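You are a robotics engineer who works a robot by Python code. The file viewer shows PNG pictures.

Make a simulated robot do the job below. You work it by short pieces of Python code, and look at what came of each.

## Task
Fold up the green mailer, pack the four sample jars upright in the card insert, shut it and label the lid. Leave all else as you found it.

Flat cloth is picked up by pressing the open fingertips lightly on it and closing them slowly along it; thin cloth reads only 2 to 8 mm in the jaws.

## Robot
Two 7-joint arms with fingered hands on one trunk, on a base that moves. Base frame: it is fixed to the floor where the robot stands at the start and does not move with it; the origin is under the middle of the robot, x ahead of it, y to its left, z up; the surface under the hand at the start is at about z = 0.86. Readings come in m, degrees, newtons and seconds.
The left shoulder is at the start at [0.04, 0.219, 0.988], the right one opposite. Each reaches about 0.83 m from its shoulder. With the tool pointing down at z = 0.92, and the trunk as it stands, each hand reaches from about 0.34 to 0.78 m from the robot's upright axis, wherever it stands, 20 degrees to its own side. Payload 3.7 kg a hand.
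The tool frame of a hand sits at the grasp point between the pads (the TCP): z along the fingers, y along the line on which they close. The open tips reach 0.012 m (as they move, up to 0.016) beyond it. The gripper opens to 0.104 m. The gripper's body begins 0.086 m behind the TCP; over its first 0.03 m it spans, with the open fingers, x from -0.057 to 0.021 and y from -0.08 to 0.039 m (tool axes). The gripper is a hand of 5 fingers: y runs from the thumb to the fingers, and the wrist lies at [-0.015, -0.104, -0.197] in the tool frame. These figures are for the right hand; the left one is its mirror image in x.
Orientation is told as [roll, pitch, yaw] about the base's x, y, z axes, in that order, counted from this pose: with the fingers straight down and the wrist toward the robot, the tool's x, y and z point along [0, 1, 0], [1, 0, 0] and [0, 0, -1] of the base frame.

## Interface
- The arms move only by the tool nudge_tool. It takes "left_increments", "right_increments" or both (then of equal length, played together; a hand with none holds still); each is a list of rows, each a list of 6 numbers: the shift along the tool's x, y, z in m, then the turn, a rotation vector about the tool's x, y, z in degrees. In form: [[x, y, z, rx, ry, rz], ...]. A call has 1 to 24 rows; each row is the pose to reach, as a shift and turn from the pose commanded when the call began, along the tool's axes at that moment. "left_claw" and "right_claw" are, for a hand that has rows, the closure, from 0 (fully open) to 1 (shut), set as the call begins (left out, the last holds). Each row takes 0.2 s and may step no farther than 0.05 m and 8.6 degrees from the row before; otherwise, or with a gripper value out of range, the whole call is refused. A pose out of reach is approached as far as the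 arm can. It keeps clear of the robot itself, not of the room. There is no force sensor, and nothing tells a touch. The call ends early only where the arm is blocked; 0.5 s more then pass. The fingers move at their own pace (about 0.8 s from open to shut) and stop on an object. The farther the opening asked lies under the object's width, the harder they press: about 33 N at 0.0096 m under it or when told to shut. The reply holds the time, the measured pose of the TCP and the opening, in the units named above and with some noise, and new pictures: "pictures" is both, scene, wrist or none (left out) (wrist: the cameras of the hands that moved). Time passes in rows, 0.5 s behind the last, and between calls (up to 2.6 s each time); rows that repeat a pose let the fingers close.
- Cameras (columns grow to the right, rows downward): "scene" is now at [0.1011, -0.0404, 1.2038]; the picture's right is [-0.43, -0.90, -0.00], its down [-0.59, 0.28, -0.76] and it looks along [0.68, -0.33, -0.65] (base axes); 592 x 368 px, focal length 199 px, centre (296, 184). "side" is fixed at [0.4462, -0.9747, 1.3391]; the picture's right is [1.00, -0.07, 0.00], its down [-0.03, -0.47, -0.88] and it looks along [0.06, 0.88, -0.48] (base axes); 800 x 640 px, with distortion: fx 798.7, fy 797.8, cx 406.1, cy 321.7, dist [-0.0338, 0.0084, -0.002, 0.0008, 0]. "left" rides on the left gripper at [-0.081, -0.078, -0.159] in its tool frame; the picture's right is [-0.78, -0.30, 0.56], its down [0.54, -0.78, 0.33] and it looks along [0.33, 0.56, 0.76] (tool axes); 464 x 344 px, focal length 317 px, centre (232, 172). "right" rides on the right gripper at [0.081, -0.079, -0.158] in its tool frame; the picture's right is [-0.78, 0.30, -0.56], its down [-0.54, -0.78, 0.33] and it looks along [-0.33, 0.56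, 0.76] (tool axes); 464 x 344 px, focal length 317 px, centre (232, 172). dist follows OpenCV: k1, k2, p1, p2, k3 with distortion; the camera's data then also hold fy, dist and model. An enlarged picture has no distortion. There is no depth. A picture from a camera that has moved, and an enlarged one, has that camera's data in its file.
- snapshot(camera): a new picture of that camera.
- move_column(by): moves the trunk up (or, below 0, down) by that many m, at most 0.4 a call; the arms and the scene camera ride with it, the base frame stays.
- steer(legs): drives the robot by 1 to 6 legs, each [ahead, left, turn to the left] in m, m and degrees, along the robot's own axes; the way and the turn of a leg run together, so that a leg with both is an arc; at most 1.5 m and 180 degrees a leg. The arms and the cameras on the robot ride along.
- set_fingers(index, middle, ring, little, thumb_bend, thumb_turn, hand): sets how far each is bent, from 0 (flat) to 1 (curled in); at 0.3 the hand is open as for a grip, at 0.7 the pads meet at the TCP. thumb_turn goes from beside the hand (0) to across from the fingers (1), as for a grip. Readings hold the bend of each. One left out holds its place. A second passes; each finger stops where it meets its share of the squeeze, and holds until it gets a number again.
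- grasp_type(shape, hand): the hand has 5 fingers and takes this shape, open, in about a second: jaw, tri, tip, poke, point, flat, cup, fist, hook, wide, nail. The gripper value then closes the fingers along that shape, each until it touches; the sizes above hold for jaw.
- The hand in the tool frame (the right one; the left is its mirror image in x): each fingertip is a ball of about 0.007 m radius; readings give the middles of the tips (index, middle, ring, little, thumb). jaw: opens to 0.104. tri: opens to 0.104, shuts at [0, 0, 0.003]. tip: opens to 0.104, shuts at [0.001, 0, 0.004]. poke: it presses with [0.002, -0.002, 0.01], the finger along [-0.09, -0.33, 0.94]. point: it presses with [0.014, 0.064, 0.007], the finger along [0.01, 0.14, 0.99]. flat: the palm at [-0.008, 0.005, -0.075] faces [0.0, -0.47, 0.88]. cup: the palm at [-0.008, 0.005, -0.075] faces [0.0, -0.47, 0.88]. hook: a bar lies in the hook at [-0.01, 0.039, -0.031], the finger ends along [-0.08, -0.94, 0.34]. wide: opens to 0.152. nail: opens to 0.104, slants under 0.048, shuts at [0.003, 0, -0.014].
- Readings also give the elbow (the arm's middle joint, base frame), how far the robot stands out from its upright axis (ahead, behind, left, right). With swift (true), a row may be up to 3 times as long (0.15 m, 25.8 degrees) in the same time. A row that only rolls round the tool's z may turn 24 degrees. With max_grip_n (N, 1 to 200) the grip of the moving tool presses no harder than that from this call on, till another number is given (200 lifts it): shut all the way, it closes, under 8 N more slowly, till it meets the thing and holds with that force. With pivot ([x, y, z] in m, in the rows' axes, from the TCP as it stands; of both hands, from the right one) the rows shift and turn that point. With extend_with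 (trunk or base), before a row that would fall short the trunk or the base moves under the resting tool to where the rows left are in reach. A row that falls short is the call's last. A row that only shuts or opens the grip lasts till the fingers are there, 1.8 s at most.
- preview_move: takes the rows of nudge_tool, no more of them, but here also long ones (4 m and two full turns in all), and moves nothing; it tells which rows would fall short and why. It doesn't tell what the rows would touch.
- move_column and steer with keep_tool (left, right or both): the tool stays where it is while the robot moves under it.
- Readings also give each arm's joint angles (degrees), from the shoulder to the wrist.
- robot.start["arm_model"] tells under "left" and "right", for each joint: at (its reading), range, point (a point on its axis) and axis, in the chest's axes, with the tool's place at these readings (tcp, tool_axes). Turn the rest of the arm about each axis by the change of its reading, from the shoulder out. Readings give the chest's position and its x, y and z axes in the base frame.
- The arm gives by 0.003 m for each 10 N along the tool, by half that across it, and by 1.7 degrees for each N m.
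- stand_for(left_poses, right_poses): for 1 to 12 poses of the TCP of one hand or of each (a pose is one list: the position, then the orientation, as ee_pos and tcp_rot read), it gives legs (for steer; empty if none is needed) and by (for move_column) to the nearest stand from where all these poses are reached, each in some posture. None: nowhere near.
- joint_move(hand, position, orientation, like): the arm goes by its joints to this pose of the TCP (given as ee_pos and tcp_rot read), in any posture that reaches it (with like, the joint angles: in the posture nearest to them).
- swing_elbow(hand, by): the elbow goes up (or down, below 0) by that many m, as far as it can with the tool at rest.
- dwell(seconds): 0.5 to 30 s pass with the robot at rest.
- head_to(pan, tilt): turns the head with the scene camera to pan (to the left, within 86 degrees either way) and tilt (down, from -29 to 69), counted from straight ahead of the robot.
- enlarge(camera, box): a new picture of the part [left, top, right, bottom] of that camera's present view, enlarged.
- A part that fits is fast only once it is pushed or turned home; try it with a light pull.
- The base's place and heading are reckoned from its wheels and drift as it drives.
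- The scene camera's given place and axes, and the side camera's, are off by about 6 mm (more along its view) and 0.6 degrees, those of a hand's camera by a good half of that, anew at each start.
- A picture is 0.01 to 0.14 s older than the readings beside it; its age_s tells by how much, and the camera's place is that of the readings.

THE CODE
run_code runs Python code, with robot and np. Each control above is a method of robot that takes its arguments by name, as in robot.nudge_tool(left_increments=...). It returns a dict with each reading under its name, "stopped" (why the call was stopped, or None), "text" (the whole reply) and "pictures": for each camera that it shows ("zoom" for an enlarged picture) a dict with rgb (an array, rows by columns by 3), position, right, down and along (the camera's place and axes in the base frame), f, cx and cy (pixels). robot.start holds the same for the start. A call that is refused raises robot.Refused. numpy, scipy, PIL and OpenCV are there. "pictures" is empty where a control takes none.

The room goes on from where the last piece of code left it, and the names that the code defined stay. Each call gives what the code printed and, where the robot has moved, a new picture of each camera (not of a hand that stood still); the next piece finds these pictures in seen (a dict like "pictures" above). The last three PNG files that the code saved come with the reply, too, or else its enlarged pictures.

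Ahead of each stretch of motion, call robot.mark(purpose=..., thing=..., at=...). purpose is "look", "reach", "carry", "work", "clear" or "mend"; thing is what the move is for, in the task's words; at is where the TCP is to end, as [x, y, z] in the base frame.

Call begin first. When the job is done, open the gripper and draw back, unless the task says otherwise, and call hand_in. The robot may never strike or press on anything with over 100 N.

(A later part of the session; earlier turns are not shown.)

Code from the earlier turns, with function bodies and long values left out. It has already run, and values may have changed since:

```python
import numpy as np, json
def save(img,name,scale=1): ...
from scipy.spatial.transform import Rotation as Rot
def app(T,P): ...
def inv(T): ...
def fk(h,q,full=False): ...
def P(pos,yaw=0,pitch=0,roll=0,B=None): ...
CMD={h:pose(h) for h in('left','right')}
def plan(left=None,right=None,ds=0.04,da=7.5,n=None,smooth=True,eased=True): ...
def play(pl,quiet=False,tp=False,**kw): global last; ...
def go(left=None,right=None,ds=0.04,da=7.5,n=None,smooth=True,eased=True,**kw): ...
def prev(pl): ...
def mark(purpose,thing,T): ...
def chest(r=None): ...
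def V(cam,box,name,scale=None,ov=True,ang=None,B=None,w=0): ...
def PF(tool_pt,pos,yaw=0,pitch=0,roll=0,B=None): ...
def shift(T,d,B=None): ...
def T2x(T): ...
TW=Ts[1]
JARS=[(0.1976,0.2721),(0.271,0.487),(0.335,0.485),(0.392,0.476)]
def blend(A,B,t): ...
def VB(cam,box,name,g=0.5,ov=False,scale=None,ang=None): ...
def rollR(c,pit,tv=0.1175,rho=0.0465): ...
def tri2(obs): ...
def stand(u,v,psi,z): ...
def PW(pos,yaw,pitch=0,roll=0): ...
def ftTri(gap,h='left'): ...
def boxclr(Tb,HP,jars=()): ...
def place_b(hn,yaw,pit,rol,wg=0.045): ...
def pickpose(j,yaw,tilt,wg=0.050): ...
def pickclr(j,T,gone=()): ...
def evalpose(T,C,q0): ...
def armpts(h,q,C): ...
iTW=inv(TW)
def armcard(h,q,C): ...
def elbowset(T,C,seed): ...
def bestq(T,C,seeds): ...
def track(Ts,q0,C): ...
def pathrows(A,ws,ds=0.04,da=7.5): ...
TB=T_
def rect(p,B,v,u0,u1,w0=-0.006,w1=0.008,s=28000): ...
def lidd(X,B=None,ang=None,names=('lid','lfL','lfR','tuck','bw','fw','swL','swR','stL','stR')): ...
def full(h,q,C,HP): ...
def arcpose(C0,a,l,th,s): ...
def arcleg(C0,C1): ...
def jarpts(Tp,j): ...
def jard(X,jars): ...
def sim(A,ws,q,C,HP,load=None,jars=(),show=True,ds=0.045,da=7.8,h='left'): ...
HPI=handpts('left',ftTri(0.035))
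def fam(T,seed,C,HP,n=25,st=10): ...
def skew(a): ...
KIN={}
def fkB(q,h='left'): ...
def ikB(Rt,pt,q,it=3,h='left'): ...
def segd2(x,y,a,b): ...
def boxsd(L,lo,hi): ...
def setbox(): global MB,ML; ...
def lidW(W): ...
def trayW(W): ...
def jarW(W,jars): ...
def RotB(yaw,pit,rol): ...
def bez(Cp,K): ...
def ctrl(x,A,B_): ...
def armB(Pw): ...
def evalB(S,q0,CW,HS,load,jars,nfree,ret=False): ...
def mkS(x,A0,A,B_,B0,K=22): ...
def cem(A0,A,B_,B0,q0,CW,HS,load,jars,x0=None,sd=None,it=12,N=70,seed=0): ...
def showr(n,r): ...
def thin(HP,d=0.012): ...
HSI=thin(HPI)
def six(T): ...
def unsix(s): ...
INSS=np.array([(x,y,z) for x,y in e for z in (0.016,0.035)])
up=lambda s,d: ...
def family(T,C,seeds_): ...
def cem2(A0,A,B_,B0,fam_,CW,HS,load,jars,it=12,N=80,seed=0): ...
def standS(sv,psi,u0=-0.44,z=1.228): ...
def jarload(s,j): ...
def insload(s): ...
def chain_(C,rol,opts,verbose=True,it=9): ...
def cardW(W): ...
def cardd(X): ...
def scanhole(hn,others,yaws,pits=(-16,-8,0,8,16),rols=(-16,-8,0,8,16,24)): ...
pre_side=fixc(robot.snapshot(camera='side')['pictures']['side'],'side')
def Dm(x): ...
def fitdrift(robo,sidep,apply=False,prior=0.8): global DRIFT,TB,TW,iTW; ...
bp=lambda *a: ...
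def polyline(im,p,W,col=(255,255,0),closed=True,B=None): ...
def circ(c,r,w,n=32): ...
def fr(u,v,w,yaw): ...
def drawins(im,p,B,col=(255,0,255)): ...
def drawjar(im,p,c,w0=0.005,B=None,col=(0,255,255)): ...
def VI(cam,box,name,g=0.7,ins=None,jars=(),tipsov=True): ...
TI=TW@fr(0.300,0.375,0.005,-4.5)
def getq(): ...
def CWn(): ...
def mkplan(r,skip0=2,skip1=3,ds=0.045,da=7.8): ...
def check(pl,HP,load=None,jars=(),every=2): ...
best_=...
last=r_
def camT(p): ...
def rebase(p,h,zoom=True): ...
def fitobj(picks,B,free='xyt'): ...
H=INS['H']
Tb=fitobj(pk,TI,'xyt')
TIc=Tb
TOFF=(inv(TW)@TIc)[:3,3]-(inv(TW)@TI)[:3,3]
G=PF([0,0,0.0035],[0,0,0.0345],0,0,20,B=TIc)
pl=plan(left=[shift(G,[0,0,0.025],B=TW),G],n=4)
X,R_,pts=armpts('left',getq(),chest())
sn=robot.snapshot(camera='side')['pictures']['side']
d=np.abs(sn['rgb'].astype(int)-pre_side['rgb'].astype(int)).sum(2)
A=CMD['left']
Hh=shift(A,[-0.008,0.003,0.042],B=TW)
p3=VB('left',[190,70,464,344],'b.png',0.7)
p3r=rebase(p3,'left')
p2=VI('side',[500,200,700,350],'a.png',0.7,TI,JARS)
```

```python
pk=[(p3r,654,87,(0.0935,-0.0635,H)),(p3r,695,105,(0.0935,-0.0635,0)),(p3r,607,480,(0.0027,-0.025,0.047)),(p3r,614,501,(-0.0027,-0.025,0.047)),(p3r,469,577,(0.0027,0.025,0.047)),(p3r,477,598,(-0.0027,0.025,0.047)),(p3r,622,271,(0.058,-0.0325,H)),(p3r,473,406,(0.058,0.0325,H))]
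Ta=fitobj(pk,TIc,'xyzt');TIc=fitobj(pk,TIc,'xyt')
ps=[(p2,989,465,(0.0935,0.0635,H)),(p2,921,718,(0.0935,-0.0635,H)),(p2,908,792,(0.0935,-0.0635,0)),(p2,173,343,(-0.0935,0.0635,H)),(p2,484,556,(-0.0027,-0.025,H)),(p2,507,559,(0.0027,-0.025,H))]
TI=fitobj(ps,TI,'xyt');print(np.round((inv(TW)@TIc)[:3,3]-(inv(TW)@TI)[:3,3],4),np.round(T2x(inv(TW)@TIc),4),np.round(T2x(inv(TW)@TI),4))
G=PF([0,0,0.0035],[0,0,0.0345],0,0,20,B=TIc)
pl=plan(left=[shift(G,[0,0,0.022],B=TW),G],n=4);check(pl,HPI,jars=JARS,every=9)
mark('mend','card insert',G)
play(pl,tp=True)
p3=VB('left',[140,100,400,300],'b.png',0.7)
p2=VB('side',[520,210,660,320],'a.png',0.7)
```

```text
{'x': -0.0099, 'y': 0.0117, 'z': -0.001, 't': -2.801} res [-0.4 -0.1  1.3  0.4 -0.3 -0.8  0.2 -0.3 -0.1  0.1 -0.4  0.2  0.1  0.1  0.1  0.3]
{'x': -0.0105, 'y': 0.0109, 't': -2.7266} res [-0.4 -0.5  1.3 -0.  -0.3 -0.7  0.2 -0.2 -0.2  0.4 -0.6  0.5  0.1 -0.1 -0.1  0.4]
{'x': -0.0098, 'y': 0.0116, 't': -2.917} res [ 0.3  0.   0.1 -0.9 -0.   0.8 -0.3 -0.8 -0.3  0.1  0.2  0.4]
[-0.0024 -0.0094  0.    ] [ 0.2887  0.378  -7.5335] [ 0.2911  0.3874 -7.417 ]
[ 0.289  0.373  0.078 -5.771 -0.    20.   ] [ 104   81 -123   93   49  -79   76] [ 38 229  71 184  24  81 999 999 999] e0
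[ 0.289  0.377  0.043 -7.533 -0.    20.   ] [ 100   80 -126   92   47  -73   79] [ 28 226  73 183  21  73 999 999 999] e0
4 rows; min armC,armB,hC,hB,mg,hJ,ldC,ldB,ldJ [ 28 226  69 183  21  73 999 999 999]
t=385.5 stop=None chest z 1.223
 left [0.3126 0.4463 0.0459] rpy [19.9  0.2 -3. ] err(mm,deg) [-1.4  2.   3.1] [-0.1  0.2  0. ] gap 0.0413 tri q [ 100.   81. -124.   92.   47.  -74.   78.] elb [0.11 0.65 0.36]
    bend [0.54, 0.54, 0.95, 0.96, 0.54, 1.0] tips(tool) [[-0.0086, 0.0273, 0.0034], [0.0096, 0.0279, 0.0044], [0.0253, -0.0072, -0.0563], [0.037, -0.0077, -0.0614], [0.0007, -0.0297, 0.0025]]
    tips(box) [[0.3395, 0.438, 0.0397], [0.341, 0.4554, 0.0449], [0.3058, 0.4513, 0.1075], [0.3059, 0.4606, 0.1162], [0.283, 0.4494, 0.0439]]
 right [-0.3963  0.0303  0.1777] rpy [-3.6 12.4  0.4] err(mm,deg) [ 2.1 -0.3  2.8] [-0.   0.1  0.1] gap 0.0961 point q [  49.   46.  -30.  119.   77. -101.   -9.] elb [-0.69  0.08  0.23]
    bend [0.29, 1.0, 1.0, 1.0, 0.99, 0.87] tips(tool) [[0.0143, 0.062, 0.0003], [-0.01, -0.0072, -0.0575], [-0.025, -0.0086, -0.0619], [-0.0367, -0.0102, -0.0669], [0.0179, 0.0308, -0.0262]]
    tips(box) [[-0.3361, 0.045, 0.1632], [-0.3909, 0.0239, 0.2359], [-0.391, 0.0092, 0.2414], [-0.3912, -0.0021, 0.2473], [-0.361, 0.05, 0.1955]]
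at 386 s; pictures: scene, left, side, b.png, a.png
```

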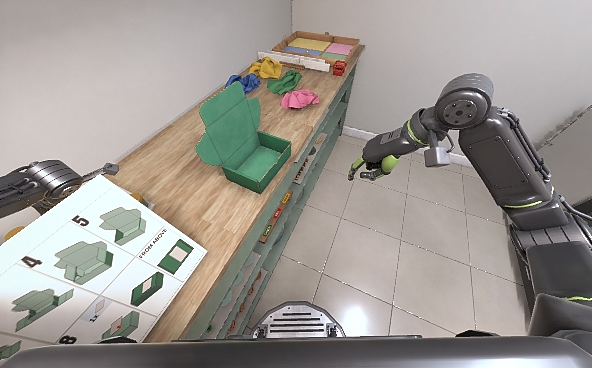

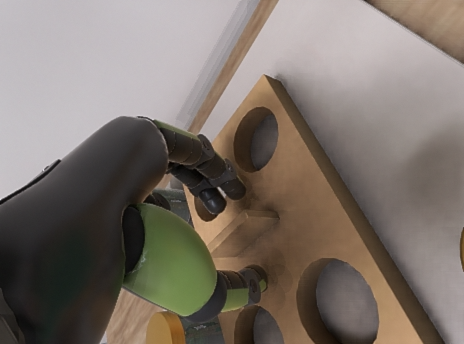

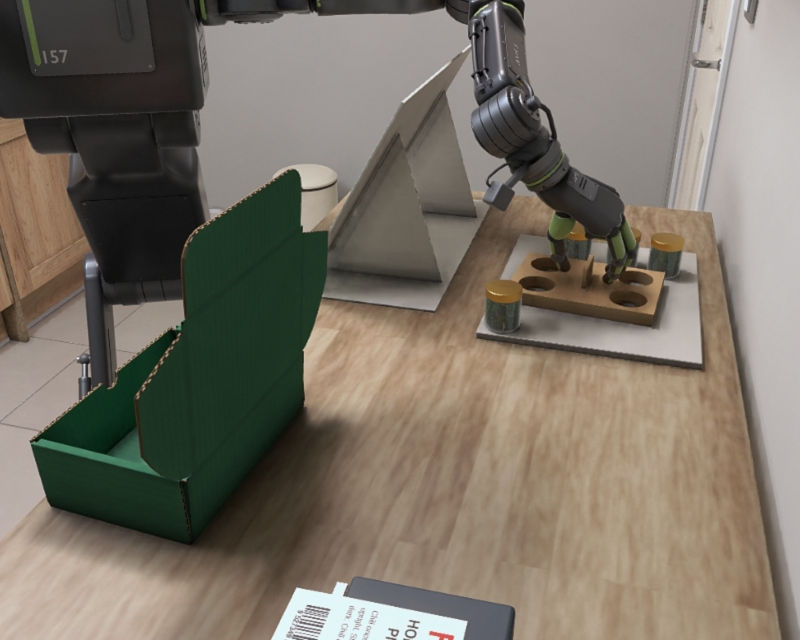

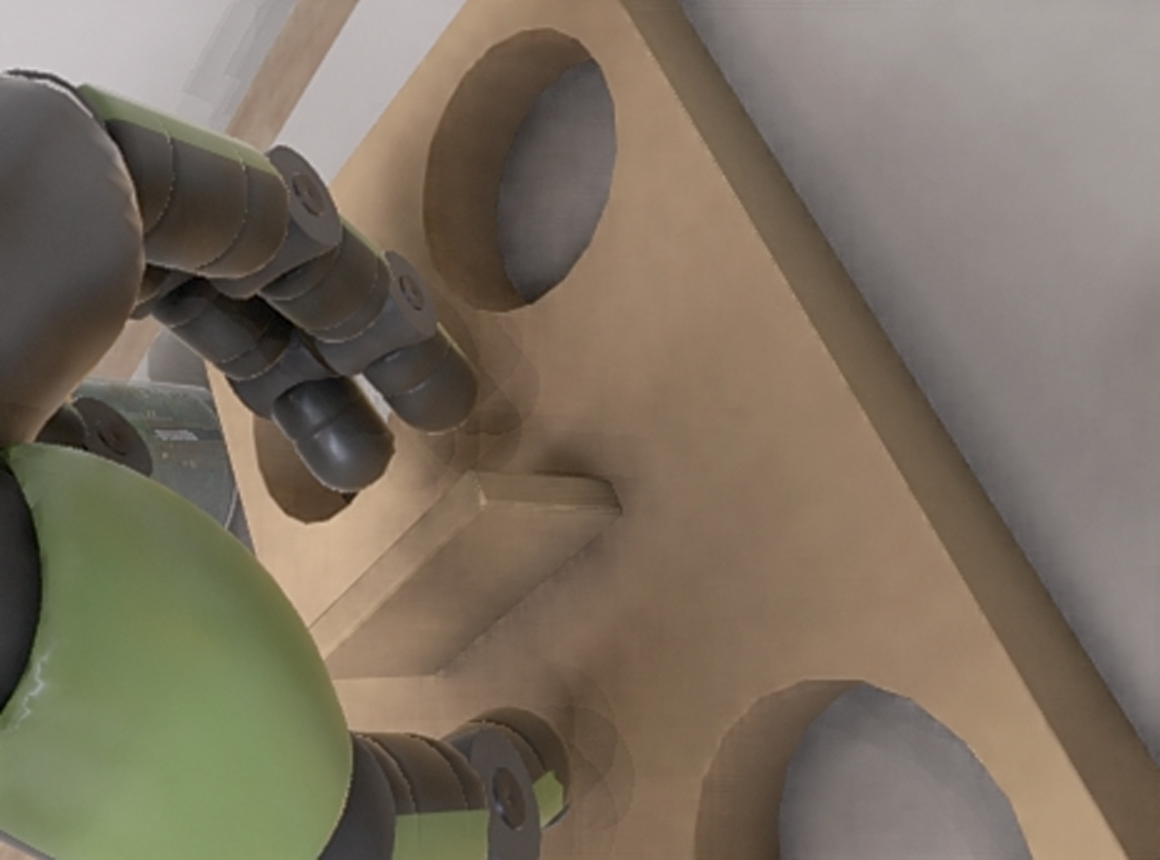

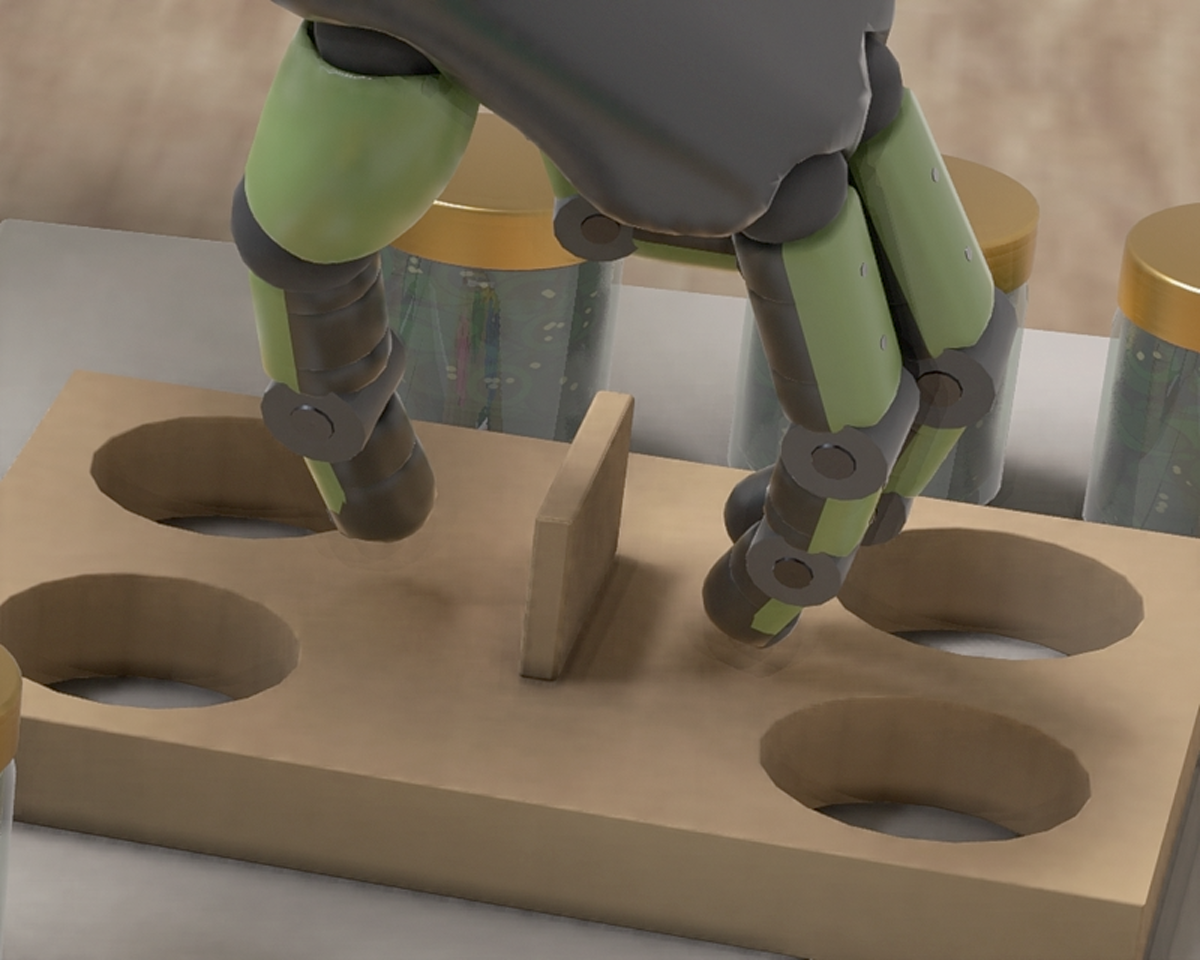

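```python
G2=shift(CMD['left'],[0,0,-0.0035],B=TW)
mark('work','card insert',G2)
go(left=[G2],n=2,left_claw=0.9,tp=True)
p2=VB('side',[540,230,640,310],'b.png',0.7)
go(left=[G2],n=1,left_claw=0.965,tp=True)
p2=VB('side',[520,210,660,320],'a.png',0.7)
```

```text
t=386.4 stop=None chest z 1.223
 left [0.3137 0.4463 0.0416] rpy [19.9  0.2 -3.1] err(mm,deg) [-0.3  1.9  2.3] [-0.1  0.2 -0.1] gap 0.0129 tri q [  99.   81. -124.   92.   47.  -73.   79.] elb [0.1  0.64 0.36]
    bend [0.7, 0.7, 0.96, 0.97, 0.65, 1.0] tips(tool) [[-0.0076, 0.0095, 0.0033], [0.0085, 0.0091, 0.0022], [0.0253, -0.0072, -0.0563], [0.037, -0.0077, -0.0614], [-0.001, -0.009, 0.0011]]
    tips(box) [[0.3228, 0.4397, 0.0359], [0.3233, 0.4545, 0.0424], [0.307, 0.4513, 0.1032], [0.307, 0.4605, 0.1119], [0.3047, 0.4462, 0.0403]]
 right [-0.3965  0.0304  0.1777] rpy [-3.6 12.4  0.4] err(mm,deg) [ 1.9 -0.1  2.8] [-0.   0.1  0.1] gap 0.0961 point q [  49.   46.  -30.  119.   77. -101.   -9.] elb [-0.69  0.08  0.23]
    bend [0.29, 1.0, 1.0, 1.0, 0.99, 0.87] tips(tool) [[0.0143, 0.062, 0.0003], [-0.01, -0.0072, -0.0575], [-0.025, -0.0086, -0.0619], [-0.0367, -0.0102, -0.0669], [0.0179, 0.0308, -0.0262]]
    tips(box) [[-0.3363, 0.0451, 0.1632], [-0.391, 0.0241, 0.2359], [-0.3911, 0.0094, 0.2414], [-0.3914, -0.002, 0.2473], [-0.3612, 0.0502, 0.1955]]
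t=387.1 stop=None chest z 1.223
 left [0.3137 0.4462 0.0417] rpy [19.9  0.2 -3.1] err(mm,deg) [-0.3  1.8  2.4] [-0.1  0.2 -0.1] gap 0.0070 tri q [  99.   81. -124.   92.   47.  -73.   79.] elb [0.1  0.64 0.36]
    bend [0.7, 0.7, 1.0, 1.0, 0.66, 1.0] tips(tool) [[-0.0081, 0.0081, 0.0027], [0.0082, 0.0073, 0.0019], [0.0247, -0.0067, -0.0618], [0.0359, -0.007, -0.0674], [-0.002, -0.0072, 0.0009]]
    tips(box) [[0.3214, 0.439, 0.0364], [0.3215, 0.4541, 0.0427], [0.3074, 0.4487, 0.1082], [0.3076, 0.4573, 0.1173], [0.3065, 0.445, 0.0402]]
 right [-0.3965  0.0304  0.1777] rpy [-3.6 12.4  0.4] err(mm,deg) [ 1.9 -0.1  2.8] [-0.   0.1  0.1] gap 0.0961 point q [  49.   46.  -30.  119.   77. -101.   -9.] elb [-0.69  0.08  0.23]
    bend [0.29, 1.0, 1.0, 1.0, 0.99, 0.87] tips(tool) [[0.0143, 0.062, 0.0003], [-0.01, -0.0072, -0.0575], [-0.025, -0.0086, -0.0619], [-0.0367, -0.0102, -0.0669], [0.0179, 0.0308, -0.0262]]
    tips(box) [[-0.3363, 0.0451, 0.1632], [-0.391, 0.0241, 0.2359], [-0.3911, 0.0094, 0.2414], [-0.3914, -0.002, 0.2473], [-0.3612, 0.0502, 0.1955]]
at 387 s; pictures: scene, left, side, b.png, a.png
```

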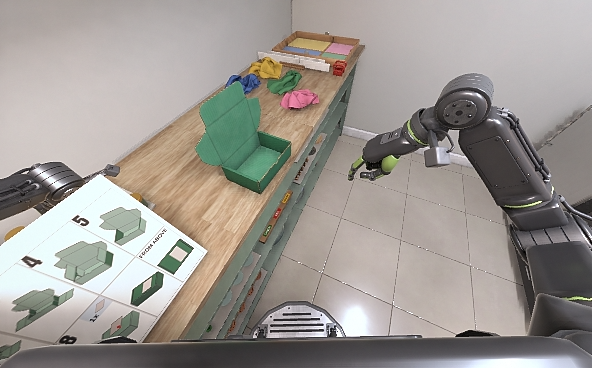

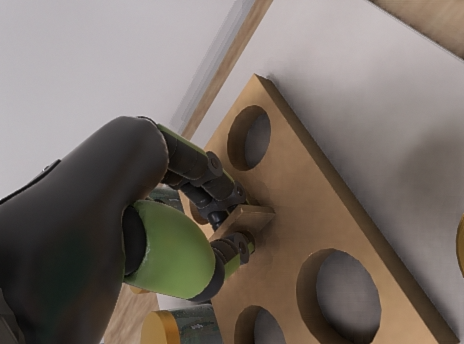

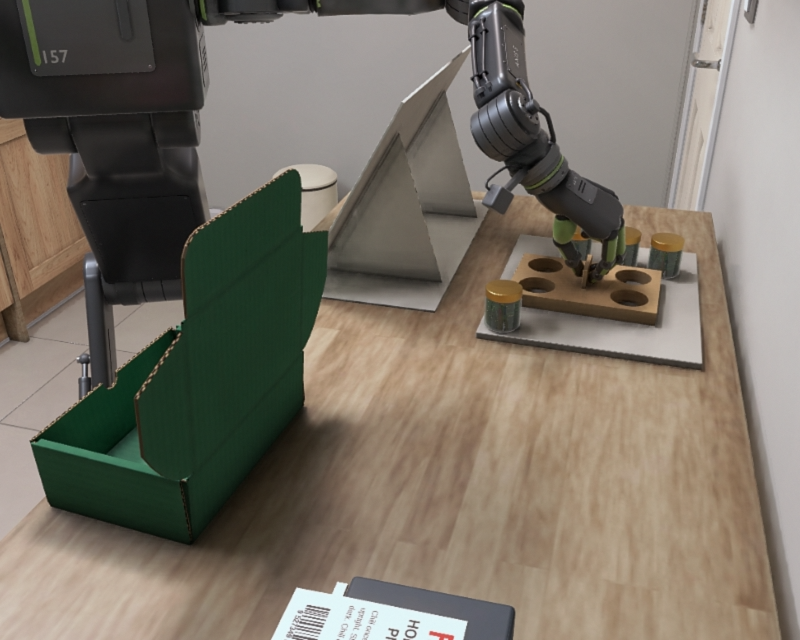

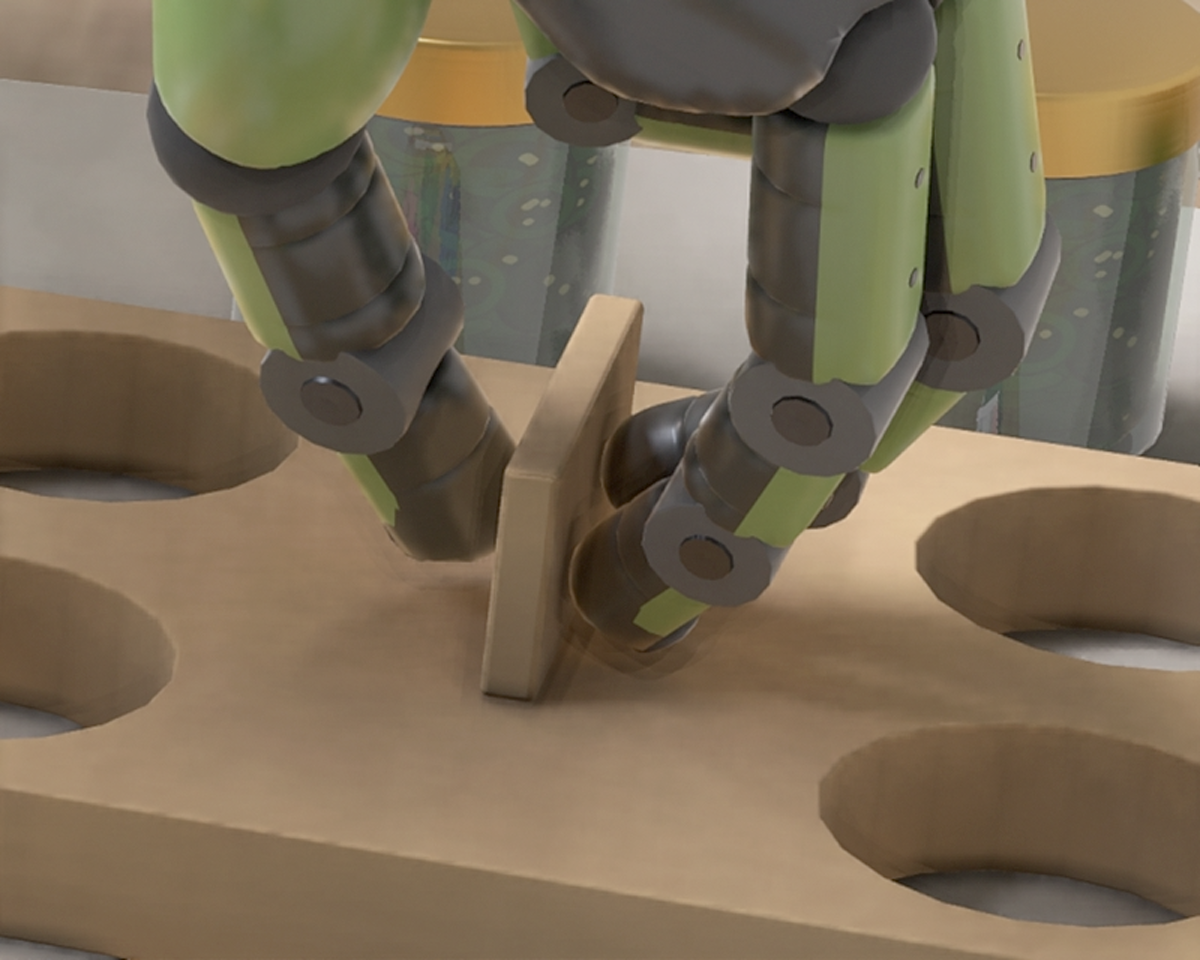

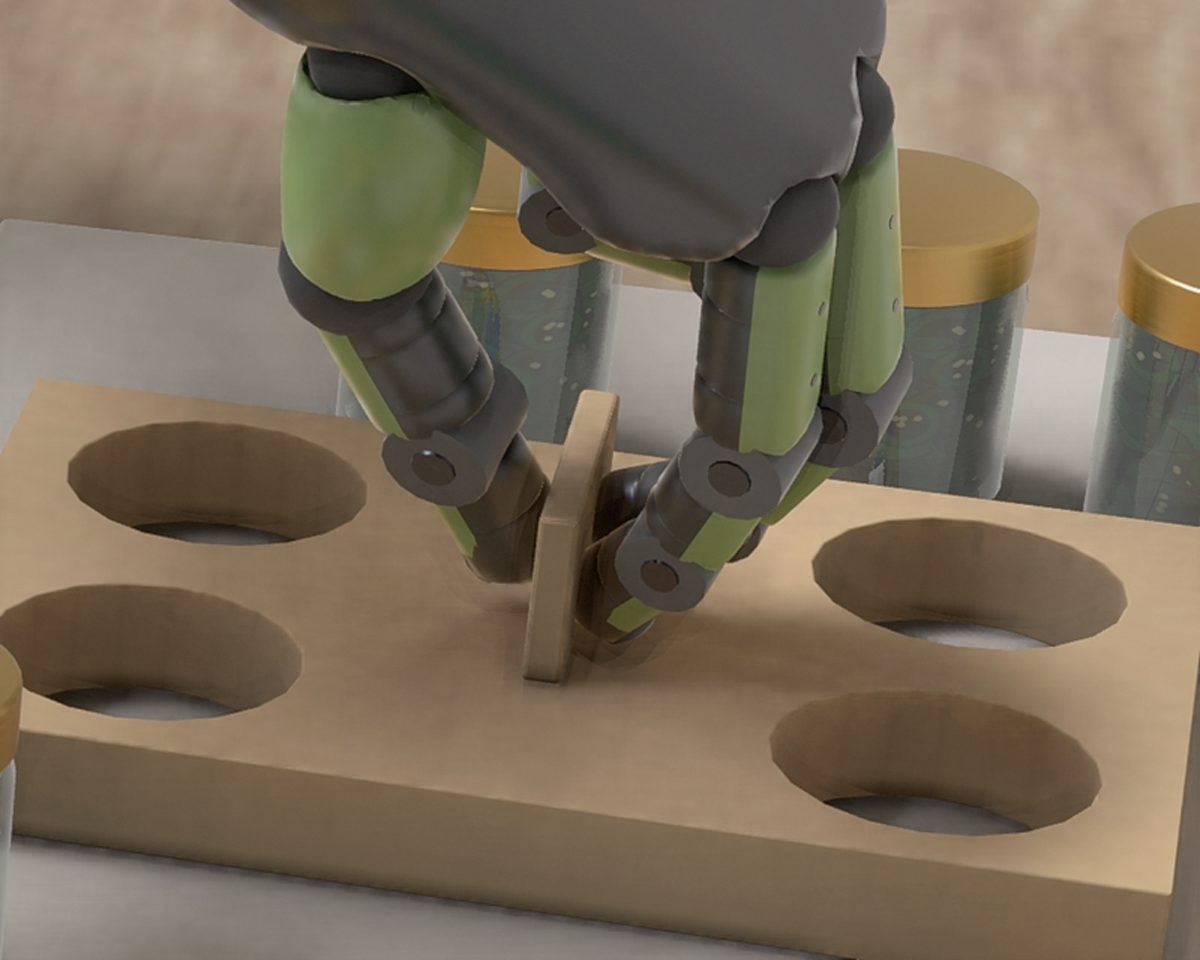

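```python
A=CMD['left']
Lf=shift(A,[0,-0.018,0.068],B=TW)
mark('carry','card insert',P([0.003,0,0.04],-90))
go(left=[shift(A,[0,-0.004,0.008],B=TW),shift(A,[0,-0.014,0.03],B=TW),Lf],n=5,tp=True)
p3=VB('left',[190,40,464,344],'b.png',0.7);p3r=rebase(p3,'left')
p2=VB('side',[480,150,700,330],'a.png',0.7)
```

```text
t=388.7 stop=None chest z 1.223
 left [0.3163 0.4307 0.1084] rpy [19.9  0.3 -3. ] err(mm,deg) [0.9 4.3 1.1] [-0.1  0.3  0. ] gap 0.0062 tri q [ 105.   82. -118.   94.   50.  -83.   70.] elb [0.1  0.65 0.37]
    bend [0.7, 0.7, 1.0, 1.0, 0.68, 1.0] tips(tool) [[-0.0081, 0.0081, 0.0027], [0.009, 0.0077, 0.0031], [0.0248, -0.0036, -0.065], [0.0374, -0.0057, -0.0694], [-0.0012, -0.0079, 0.0023]]
    tips(box) [[0.324, 0.4236, 0.1031], [0.3245, 0.4398, 0.1085], [0.3131, 0.432, 0.178], [0.3116, 0.4425, 0.1864], [0.3084, 0.4308, 0.1059]]
 right [-0.3964  0.0305  0.1777] rpy [-3.6 12.4  0.4] err(mm,deg) [ 2.  -0.1  2.8] [-0.   0.1  0.1] gap 0.0961 point q [  49.   46.  -30.  119.   77. -101.   -9.] elb [-0.69  0.08  0.23]
    bend [0.29, 1.0, 1.0, 1.0, 0.99, 0.87] tips(tool) [[0.0143, 0.062, 0.0003], [-0.01, -0.0072, -0.0575], [-0.025, -0.0086, -0.0619], [-0.0367, -0.0102, -0.0669], [0.0179, 0.0308, -0.0262]]
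    tips(box) [[-0.3362, 0.0451, 0.1632], [-0.3909, 0.0241, 0.2359], [-0.3911, 0.0094, 0.2414], [-0.3913, -0.0019, 0.2473], [-0.3611, 0.0502, 0.1955]]
at 389 s; pictures: scene, left, side, b.png, a.png
```

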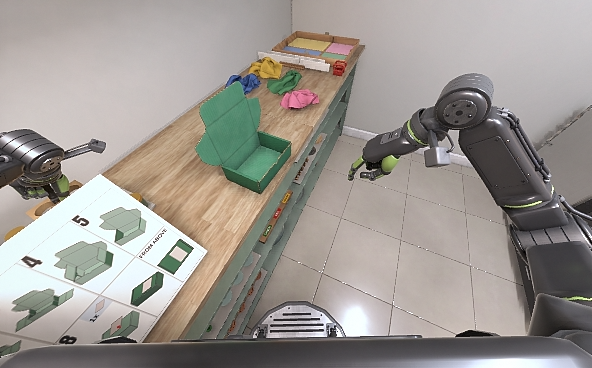

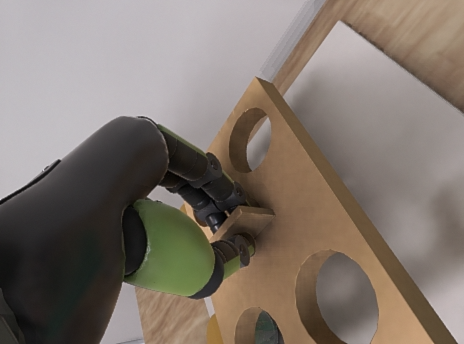

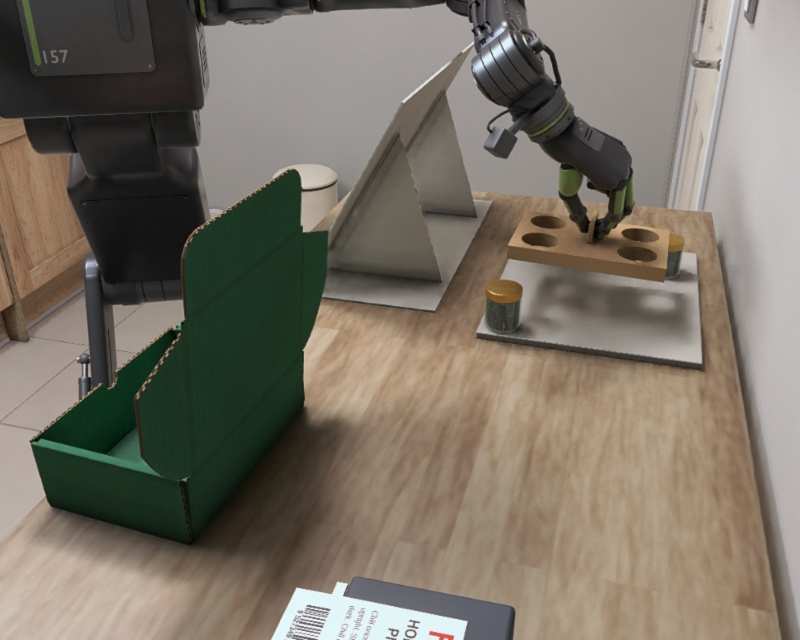

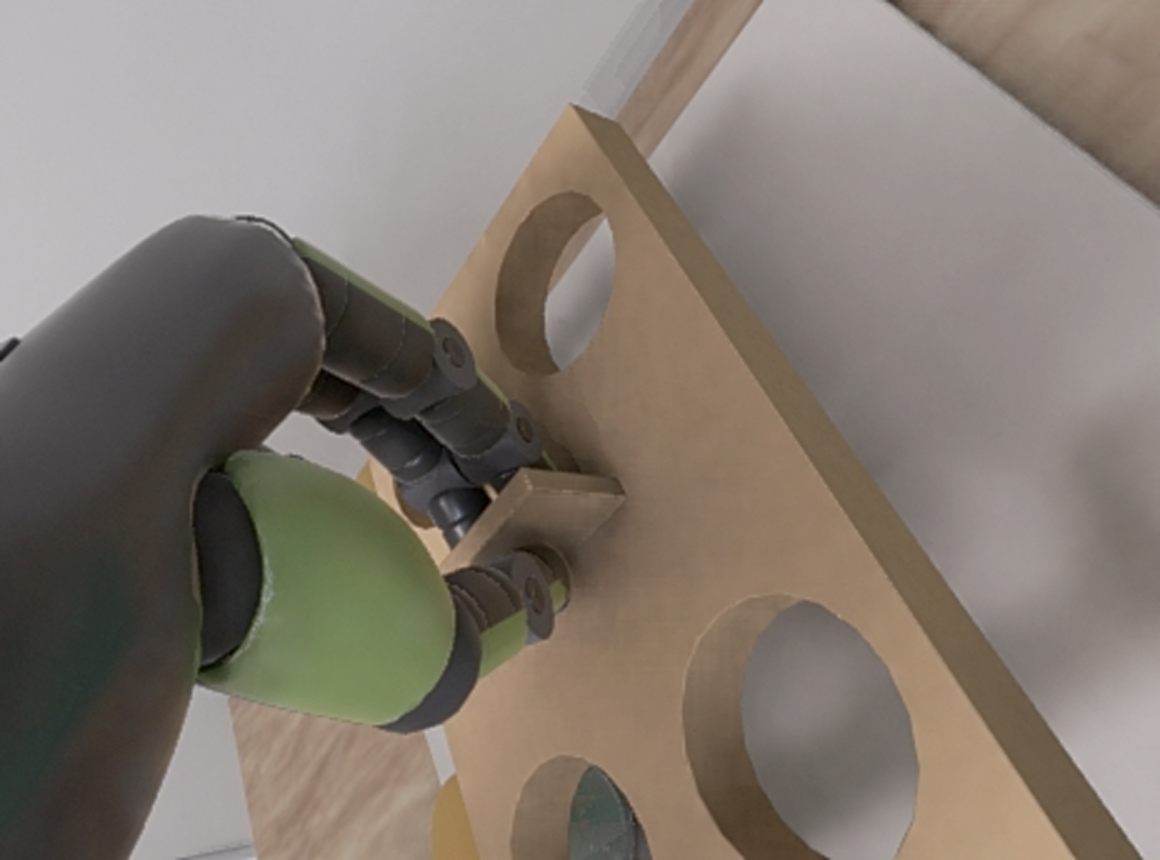

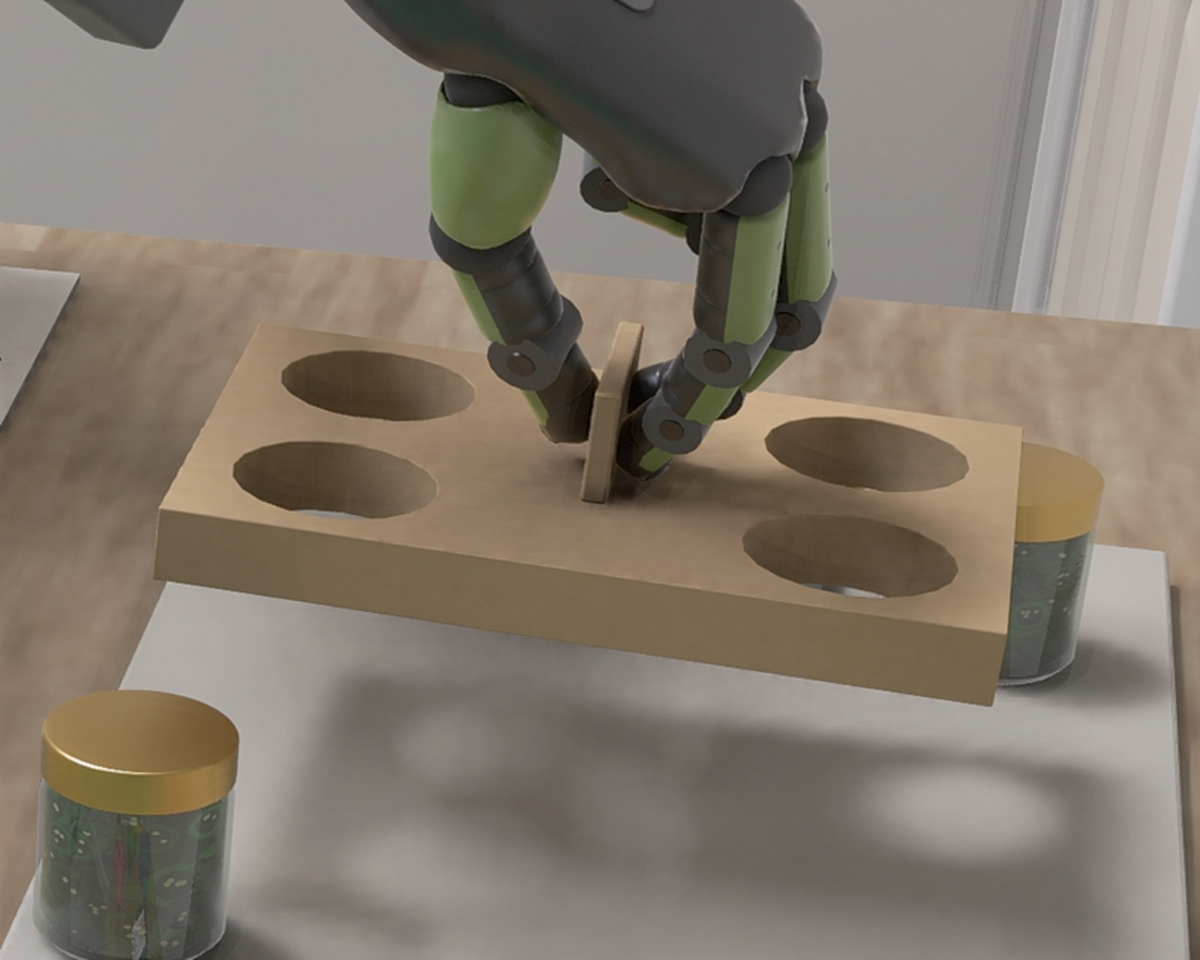

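```python
pk=[(p3r,571,102,(0.0935,-0.0635,H)),(p3r,618,122,(0.0935,-0.0635,0)),(p3r,525,467,(0.0027,-0.025,0.047)),(p3r,530,490,(-0.0027,-0.025,0.047)),(p3r,625,494,(-0.0027,-0.025,H)),(p3r,556,282,(0.058,-0.0325,H))]
Tg=CMD['left']@inv(PF([0,0,0.0035],[0,0,0.031],0,0,20,B=np.eye(4)))
Th=fitobj(pk,Tg,'xyzt')
ps=[(p2,1022,426,(0.0935,0.0635,H)),(p2,1007,633,(0.0935,-0.0635,H)),(p2,993,707,(0.0935,-0.0635,0)),(p2,260,323,(-0.0935,0.0635,H)),(p2,160,508,(-0.0935,-0.0635,H)),(p2,154,579,(-0.0935,-0.0635,0)),(p2,582,499,(-0.0027,-0.025,H))]
Ts=fitobj(ps,shift(Th,[0.0024,0.0094,0],B=TW),'xyzrpt');print(np.round(six(Ts@np.diag([1,1,1,1.]))[:3],4),np.round(Rot.from_matrix((iTW@Ts)[:3,:3]).as_euler('xyz',degrees=True),1),np.round(Rot.from_matrix((iTW@Th)[:3,:3]).as_euler('xyz',degrees=True),1))
WA=0.0
def ikB(Rt,pt,q,it=3,h='left'):
    rg=KIN[h]['rg'];W=None
    for _ in range(it+1):
        R,p,P_,A_=fkB(q,h);D=Rt@R.transpose(0,2,1)
        e=np.c_[pt-p,0.1*(D[:,2,1]-D[:,1,2]),0.1*(D[:,0,2]-D[:,2,0]),0.1*(D[:,1,0]-D[:,0,1])]
        if _==it: break
        J=np.concatenate([np.cross(A_,p[:,None]-P_),0.2*A_],2)
        if W is None:
            dq=(J@np.linalg.solve(J.transpose(0,2,1)@J+2e-4*np.eye(6),e[...,None]))[...,0]
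            m=np.where(dq>0,rg[:,1]-q,q-rg[:,0]);W=1/(1+WA*np.maximum(0,WM-m)**2/100)
        Jw=J*W[...,None]
        dq=np.degrees((Jw@np.linalg.solve(J.transpose(0,2,1)@Jw+2e-4*np.eye(6),e[...,None]))[...,0])
        dq*=np.minimum(1,25/np.maximum(abs(dq).max(1),1e-9))[:,None];q=np.clip(q+dq,rg[:,0],rg[:,1])
    return q,np.linalg.norm(e,axis=1),P_
def trackW(rows,q,C,h='left'):
    q=np.array(q,float)[None];iC=inv(C);out=[]
    for T in rows:
        E=iC@T;q,e,_=ikB(E[None,:3,:3],E[None,:3,3],q,3,h);out.append(q[0])
    return np.array(out)
S=best_[1]['S'][2:-3];rows1=[unsix(s) for s in S]
for WM in (35,45,60):
    for WA in (0,0.3,1,3,10):
        print(WM,WA,np.round(trackW(rows1,[101.5,58.8,-108.2,109.4,122.7,-42.7,-44.0],chest())[-1],0),np.round(trackW([blend(Hh,G,t) for t in (0.25,0.5,0.75,1)],[105,81,-122,92,50,-81,75],chest())[-1],0))
print('real [109 83 -124 92 50 -81 72]  [100 81 -124 92 47 -74 78]')
```

```text
{'x': 0.0023, 'y': 0.0034, 'z': -0.0039, 't': 2.4717} res [-0.2 -0.   1.2  0.5 -0.7 -0.1  0.1 -0.4  0.8  0.3 -1.1 -0.2]
{'x': -0.0036, 'y': -0.0006, 'z': 0.0031, 'r': -0.665, 'p': 1.5943, 't': 1.8778} res [ 0.2 -0.   0.2 -0.7 -0.3  0.4 -0.1 -0.1  0.3 -0.6 -0.   0.5 -0.2  0.5]
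[0.2903 0.3722 0.0722] [-0.7  1.6 -3.2] [-0.   0.  -5.1]
35 0 [ 115.   81. -132.   91.   51.  -80.   74.] [ 100.   81. -125.   92.   47.  -73.   79.]
35 0.3 [ 112.   81. -129.   91.   51.  -80.   73.] [  99.   81. -125.   92.   47.  -73.   79.]
35 1 [ 110.   81. -126.   91.   51.  -81.   73.] [  99.   81. -124.   92.   47.  -74.   79.]
35 3 [ 108.   82. -124.   91.   50.  -81.   73.] [  98.   81. -123.   92.   47.  -74.   79.]
35 10 [ 105.   82. -121.   91.   50.  -81.   72.] [  97.   81. -122.   92.   47.  -74.   79.]
45 0 [ 115.   81. -132.   91.   51.  -80.   74.] [ 100.   81. -125.   92.   47.  -73.   79.]
45 0.3 [ 109.   82. -125.   91.   50.  -81.   73.] [  99.   81. -124.   92.   47.  -74.   79.]
45 1 [ 105.   82. -121.   91.   50.  -81.   72.] [  98.   81. -123.   92.   47.  -74.   79.]
45 3 [ 102.   82. -117.   91.   49.  -82.   72.] [  97.   81. -122.   92.   47.  -74.   79.]
45 10 [  99.   82. -113.   91.   49.  -82.   72.] [  97.   81. -122.   92.   47.  -74.   78.]
60 0 [ 115.   81. -132.   91.   51.  -80.   74.] [ 100.   81. -125.   92.   47.  -73.   79.]
60 0.3 [ 104.   82. -119.   91.   50.  -81.   72.] [  98.   81. -123.   92.   47.  -74.   79.]
60 1 [ 100.   82. -114.   91.   49.  -82.   72.] [  97.   81. -122.   92.   47.  -74.   79.]
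60 3 [  98.   82. -112.   91.   49.  -82.   72.] [  97.   81. -122.   92.   47.  -74.   78.]
60 10 [  97.   82. -111.   91.   49.  -82.   72.] [  97.   81. -122.   92.   47.  -74.   78.]
real [109 83 -124 92 50 -81 72]  [100 81 -124 92 47 -74 78]
at 389 s; pictures: none, as the robot has not moved
```

```python
WM,WA=40,1.0
Th2=Ts.copy();Th2[:3,3]=Th[:3,3];Th2=fitobj(pk,Th2,'xyz');GI=inv(CMD['left'])@Th2
print(np.round(GI,4))
load=app(GI,np.array([(y,x,0.035-z) for x,y,z in INSS]))
Tpl=TB@fr(0.003,0,0.0,-90)@inv(GI);s1=six(Tpl);print(np.round(s1,4))
sA=six(CMD['left']);best_=None
for sd_ in (0,1,2):
    r=cem(sA,sA+[0,0,0.002,0,0,0],up(s1,0.088),s1,getq(),CWn(),HSI,load,JARS,it=16,N=90,seed=sd_);showr('ins',r)
    if best_ is None or r['cost']<best_['cost']: best_=r
def check(pl,HP,load=None,jars=(),every=2):
    C=chest();Q=trackW(pl['left'],getq(),C);mn=[]
    for i,(T,q) in enumerate(zip(pl['left'],Q)):
        f=full('left',q,C,HP);H_=app(T,HP[0]);hj=1000*(jard(H_,jars)-HP[1]).min() if len(jars) else 999
        lc=[999]*3 if load is None else [1000*cardd(app(T,load)).min(),1000*lidd(app(T,load)).min(),1000*jard(app(T,load),jars).min() if len(jars) else 999]
        mn.append(np.r_[f,hj,lc])
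        if i%every==0 or i==len(Q)-1: print(np.round(six(T),3),np.round(q).astype(int),np.round(mn[-1]).astype(int),'e%.0f'%(1000*np.linalg.norm((C@fk('left',q))[:3,3]-T[:3,3])))
    print(len(Q),'rows; min armC,armB,hC,hB,mg,hJ,ldC,ldB,ldJ',np.round(np.min(mn,0)).astype(int));return Q[-1]
pl=mkplan(best_,ds=0.04,da=7.0);check(pl,HPI,load,JARS);prev(pl);
```

```text
{'x': -0.005, 'y': -0.0042, 'z': 0.0036} res [-0.3 -0.1  1.6  0.6 -1.  -0.4 -0.2 -0.6  1.7  0.5 -0.7 -0. ]
[[ 0.0617  0.9329  0.3547 -0.0116]
 [ 0.9967 -0.0762  0.0269 -0.0022]
 [ 0.0521  0.3519 -0.9346  0.0324]
 [ 0.      0.      0.      1.    ]]
[ -0.0572  -0.0429   0.0345 -98.8772   1.5391  20.7843]
ins     cost 29.3 rows 21.5 aC 30 aL 65 hC 12/24 mg 12 E 0.0 rate 9 J4 125 J6 42 top 0.33 q [  89   27 -115   82   46  -42   44]
ins     cost 27.4 rows 22.3 aC 41 aL 65 hC 12/42 mg 16 E 0.0 rate 14 J4 122 J6 40 top 0.35 q [  91   26 -119   82   47  -40   47]
ins     cost 29.1 rows 22.8 aC 32 aL 65 hC 12/45 mg 16 E 0.0 rate 9 J4 104 J6 42 top 0.40 q [  89   27 -115   82   46  -42   44]
[  0.287   0.347   0.12  -10.158   0.009  20.005] [ 106   81 -117   94   50  -83   69] [ 46 231  74 176  30  93 114 240  32] e0
[  0.274   0.287   0.168 -23.363   0.071  20.035] [ 110   76 -114   94   52  -82   58] [ 57 222  86 159  33 106 125 196  78] e0
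[  0.248   0.232   0.215 -35.834   0.149  20.076] [ 113   71 -111   94   57  -81   48] [ 72 214 114 147  34 149 115 152 127] e0
[  0.208   0.186   0.263 -46.361   0.252  20.127] [ 117   65 -108   95   62  -83   42] [ 89 199 135 156  32 200  89 119 172] e0
[  0.151   0.154   0.305 -54.007   0.379  20.192] [ 120   60 -106   97   66  -86   40] [108 201 138 145  29 255  71  96 216] e0
[  0.082   0.142   0.336 -57.781   0.529  20.269] [ 125   54 -104  103   71  -91   46] [129 221 143 108  24 305  57  50 259] e0
[  0.005   0.146   0.348 -57.874   0.7    20.357] [ 130   47 -105  110   77  -96   58] [154 251 161 113  19 346  89  53 294] e0
[ -0.07    0.158   0.336 -56.253   0.899  20.458] [ 133   39 -106  117   83  -98   74] [179 283 193 147  17 372 131  82 312] e0
[ -0.127   0.153   0.287 -57.797   1.138  20.58 ] [ 128   30 -107  122   82  -97   87] [188 288 216 165  18 379 154  93 313] e0
[ -0.131   0.108   0.225 -67.291   1.324  20.674] [ 120   27 -112  119   70  -87   83] [170 243 221 144  25 371 143  67 311] e0
[ -0.108   0.051   0.179 -79.327   1.435  20.73 ] [ 112   29 -116  111   59  -73   70] [139 179 240  99  31 357 150  47 283] e0
[ -0.076  -0.01    0.142 -91.967   1.509  20.769] [ 106   29 -118   97   56  -55   52] [103 112 233  74  29 354 211  24 265] e0
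[ -0.057  -0.043   0.123 -98.877   1.539  20.784] [ 102   28 -118   87   59  -45   40] [ 87  79 230  52  29 359 247  12 270] e0
25 rows; min armC,armB,hC,hB,mg,hJ,ldC,ldB,ldJ [46 79 74 52 16 93 57 12 32]
25 rows; every row is in reach
left fingertips at the last pose, as now bent (base frame): [[0.284, -0.345, 0.984], [0.299, -0.352, 0.99], [0.297, -0.335, 1.059], [0.306, -0.338, 1.068], [0.297, -0.333, 0.987]]
at 389 s; pictures: scene, side
```

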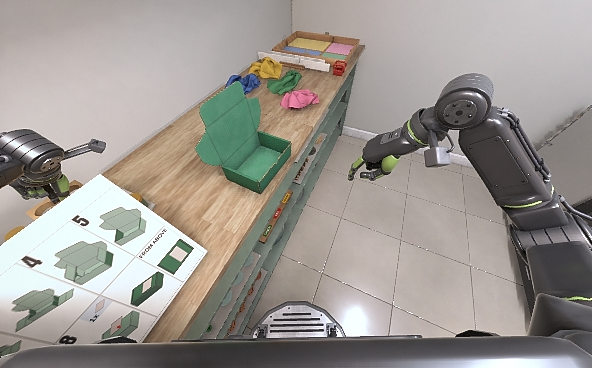

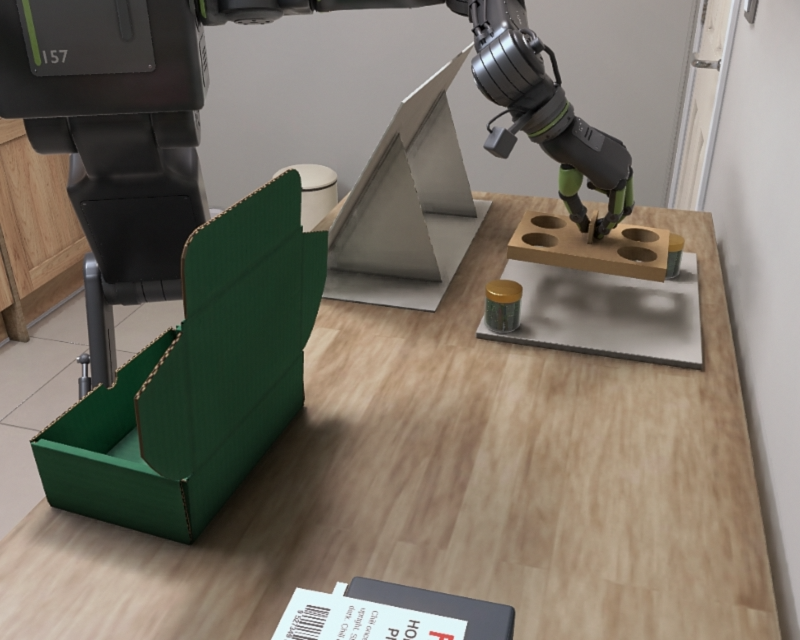

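```python
pl=mkplan(best_,ds=0.0425,da=7.4);print(len(pl['left']))
mark('carry','card insert',Tpl)
play(pl,tp=True)
print(full('left',getq(),chest(),HPI))
TIh=CMD['left']@GI
p3=VB('left',[130,20,464,344],'b.png',0.6);p3r=rebase(p3,'left')
p1=VB('scene',[200,100,310,205],'a.png',0.6)
p2=VB('side',[0,270,330,560],'c.png',0.7)
```

```text
23
t=394.6 stop=None chest z 1.224
 left [0.0068 0.0002 0.1271] rpy [ 20.7  -1.7 -94.1] err(mm,deg) [4.5 1.4 4.6] [-0.2  0.1  0.3] gap 0.0033 tri q [ 100.   30. -114.   88.   58.  -47.   37.] elb [0.06 0.38 0.4 ]
    bend [0.69, 0.7, 0.99, 1.0, 0.68, 1.0] tips(tool) [[-0.0077, 0.0082, 0.0047], [0.009, 0.0066, 0.0038], [0.0258, -0.006, -0.0616], [0.0362, -0.0069, -0.0668], [-0.0013, -0.0099, 0.0029]]
    tips(box) [[0.0007, -0.0078, 0.1202], [0.016, -0.0071, 0.1269], [0.0097, 0.0079, 0.1936], [0.0177, 0.0085, 0.2021], [0.0073, 0.0099, 0.1236]]
 right [-0.3989  0.0315  0.1771] rpy [-3.5 12.4  0.3] err(mm,deg) [-0.5  1.   2.2] [ 0.1  0.1 -0. ] gap 0.0961 point q [  49.   46.  -30.  120.   77. -101.   -9.] elb [-0.7   0.08  0.22]
    bend [0.29, 1.0, 1.0, 1.0, 0.99, 0.87] tips(tool) [[0.0143, 0.062, 0.0003], [-0.01, -0.0072, -0.0575], [-0.025, -0.0086, -0.0619], [-0.0367, -0.0102, -0.0669], [0.0179, 0.0308, -0.0262]]
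    tips(box) [[-0.3387, 0.0461, 0.1626], [-0.3934, 0.0251, 0.2353], [-0.3936, 0.0103, 0.2408], [-0.3939, -0.001, 0.2467], [-0.3635, 0.0512, 0.195]]
[ 76  75 226  48  33]
at 395 s; pictures: scene, left, side, b.png, a.png, c.png
```

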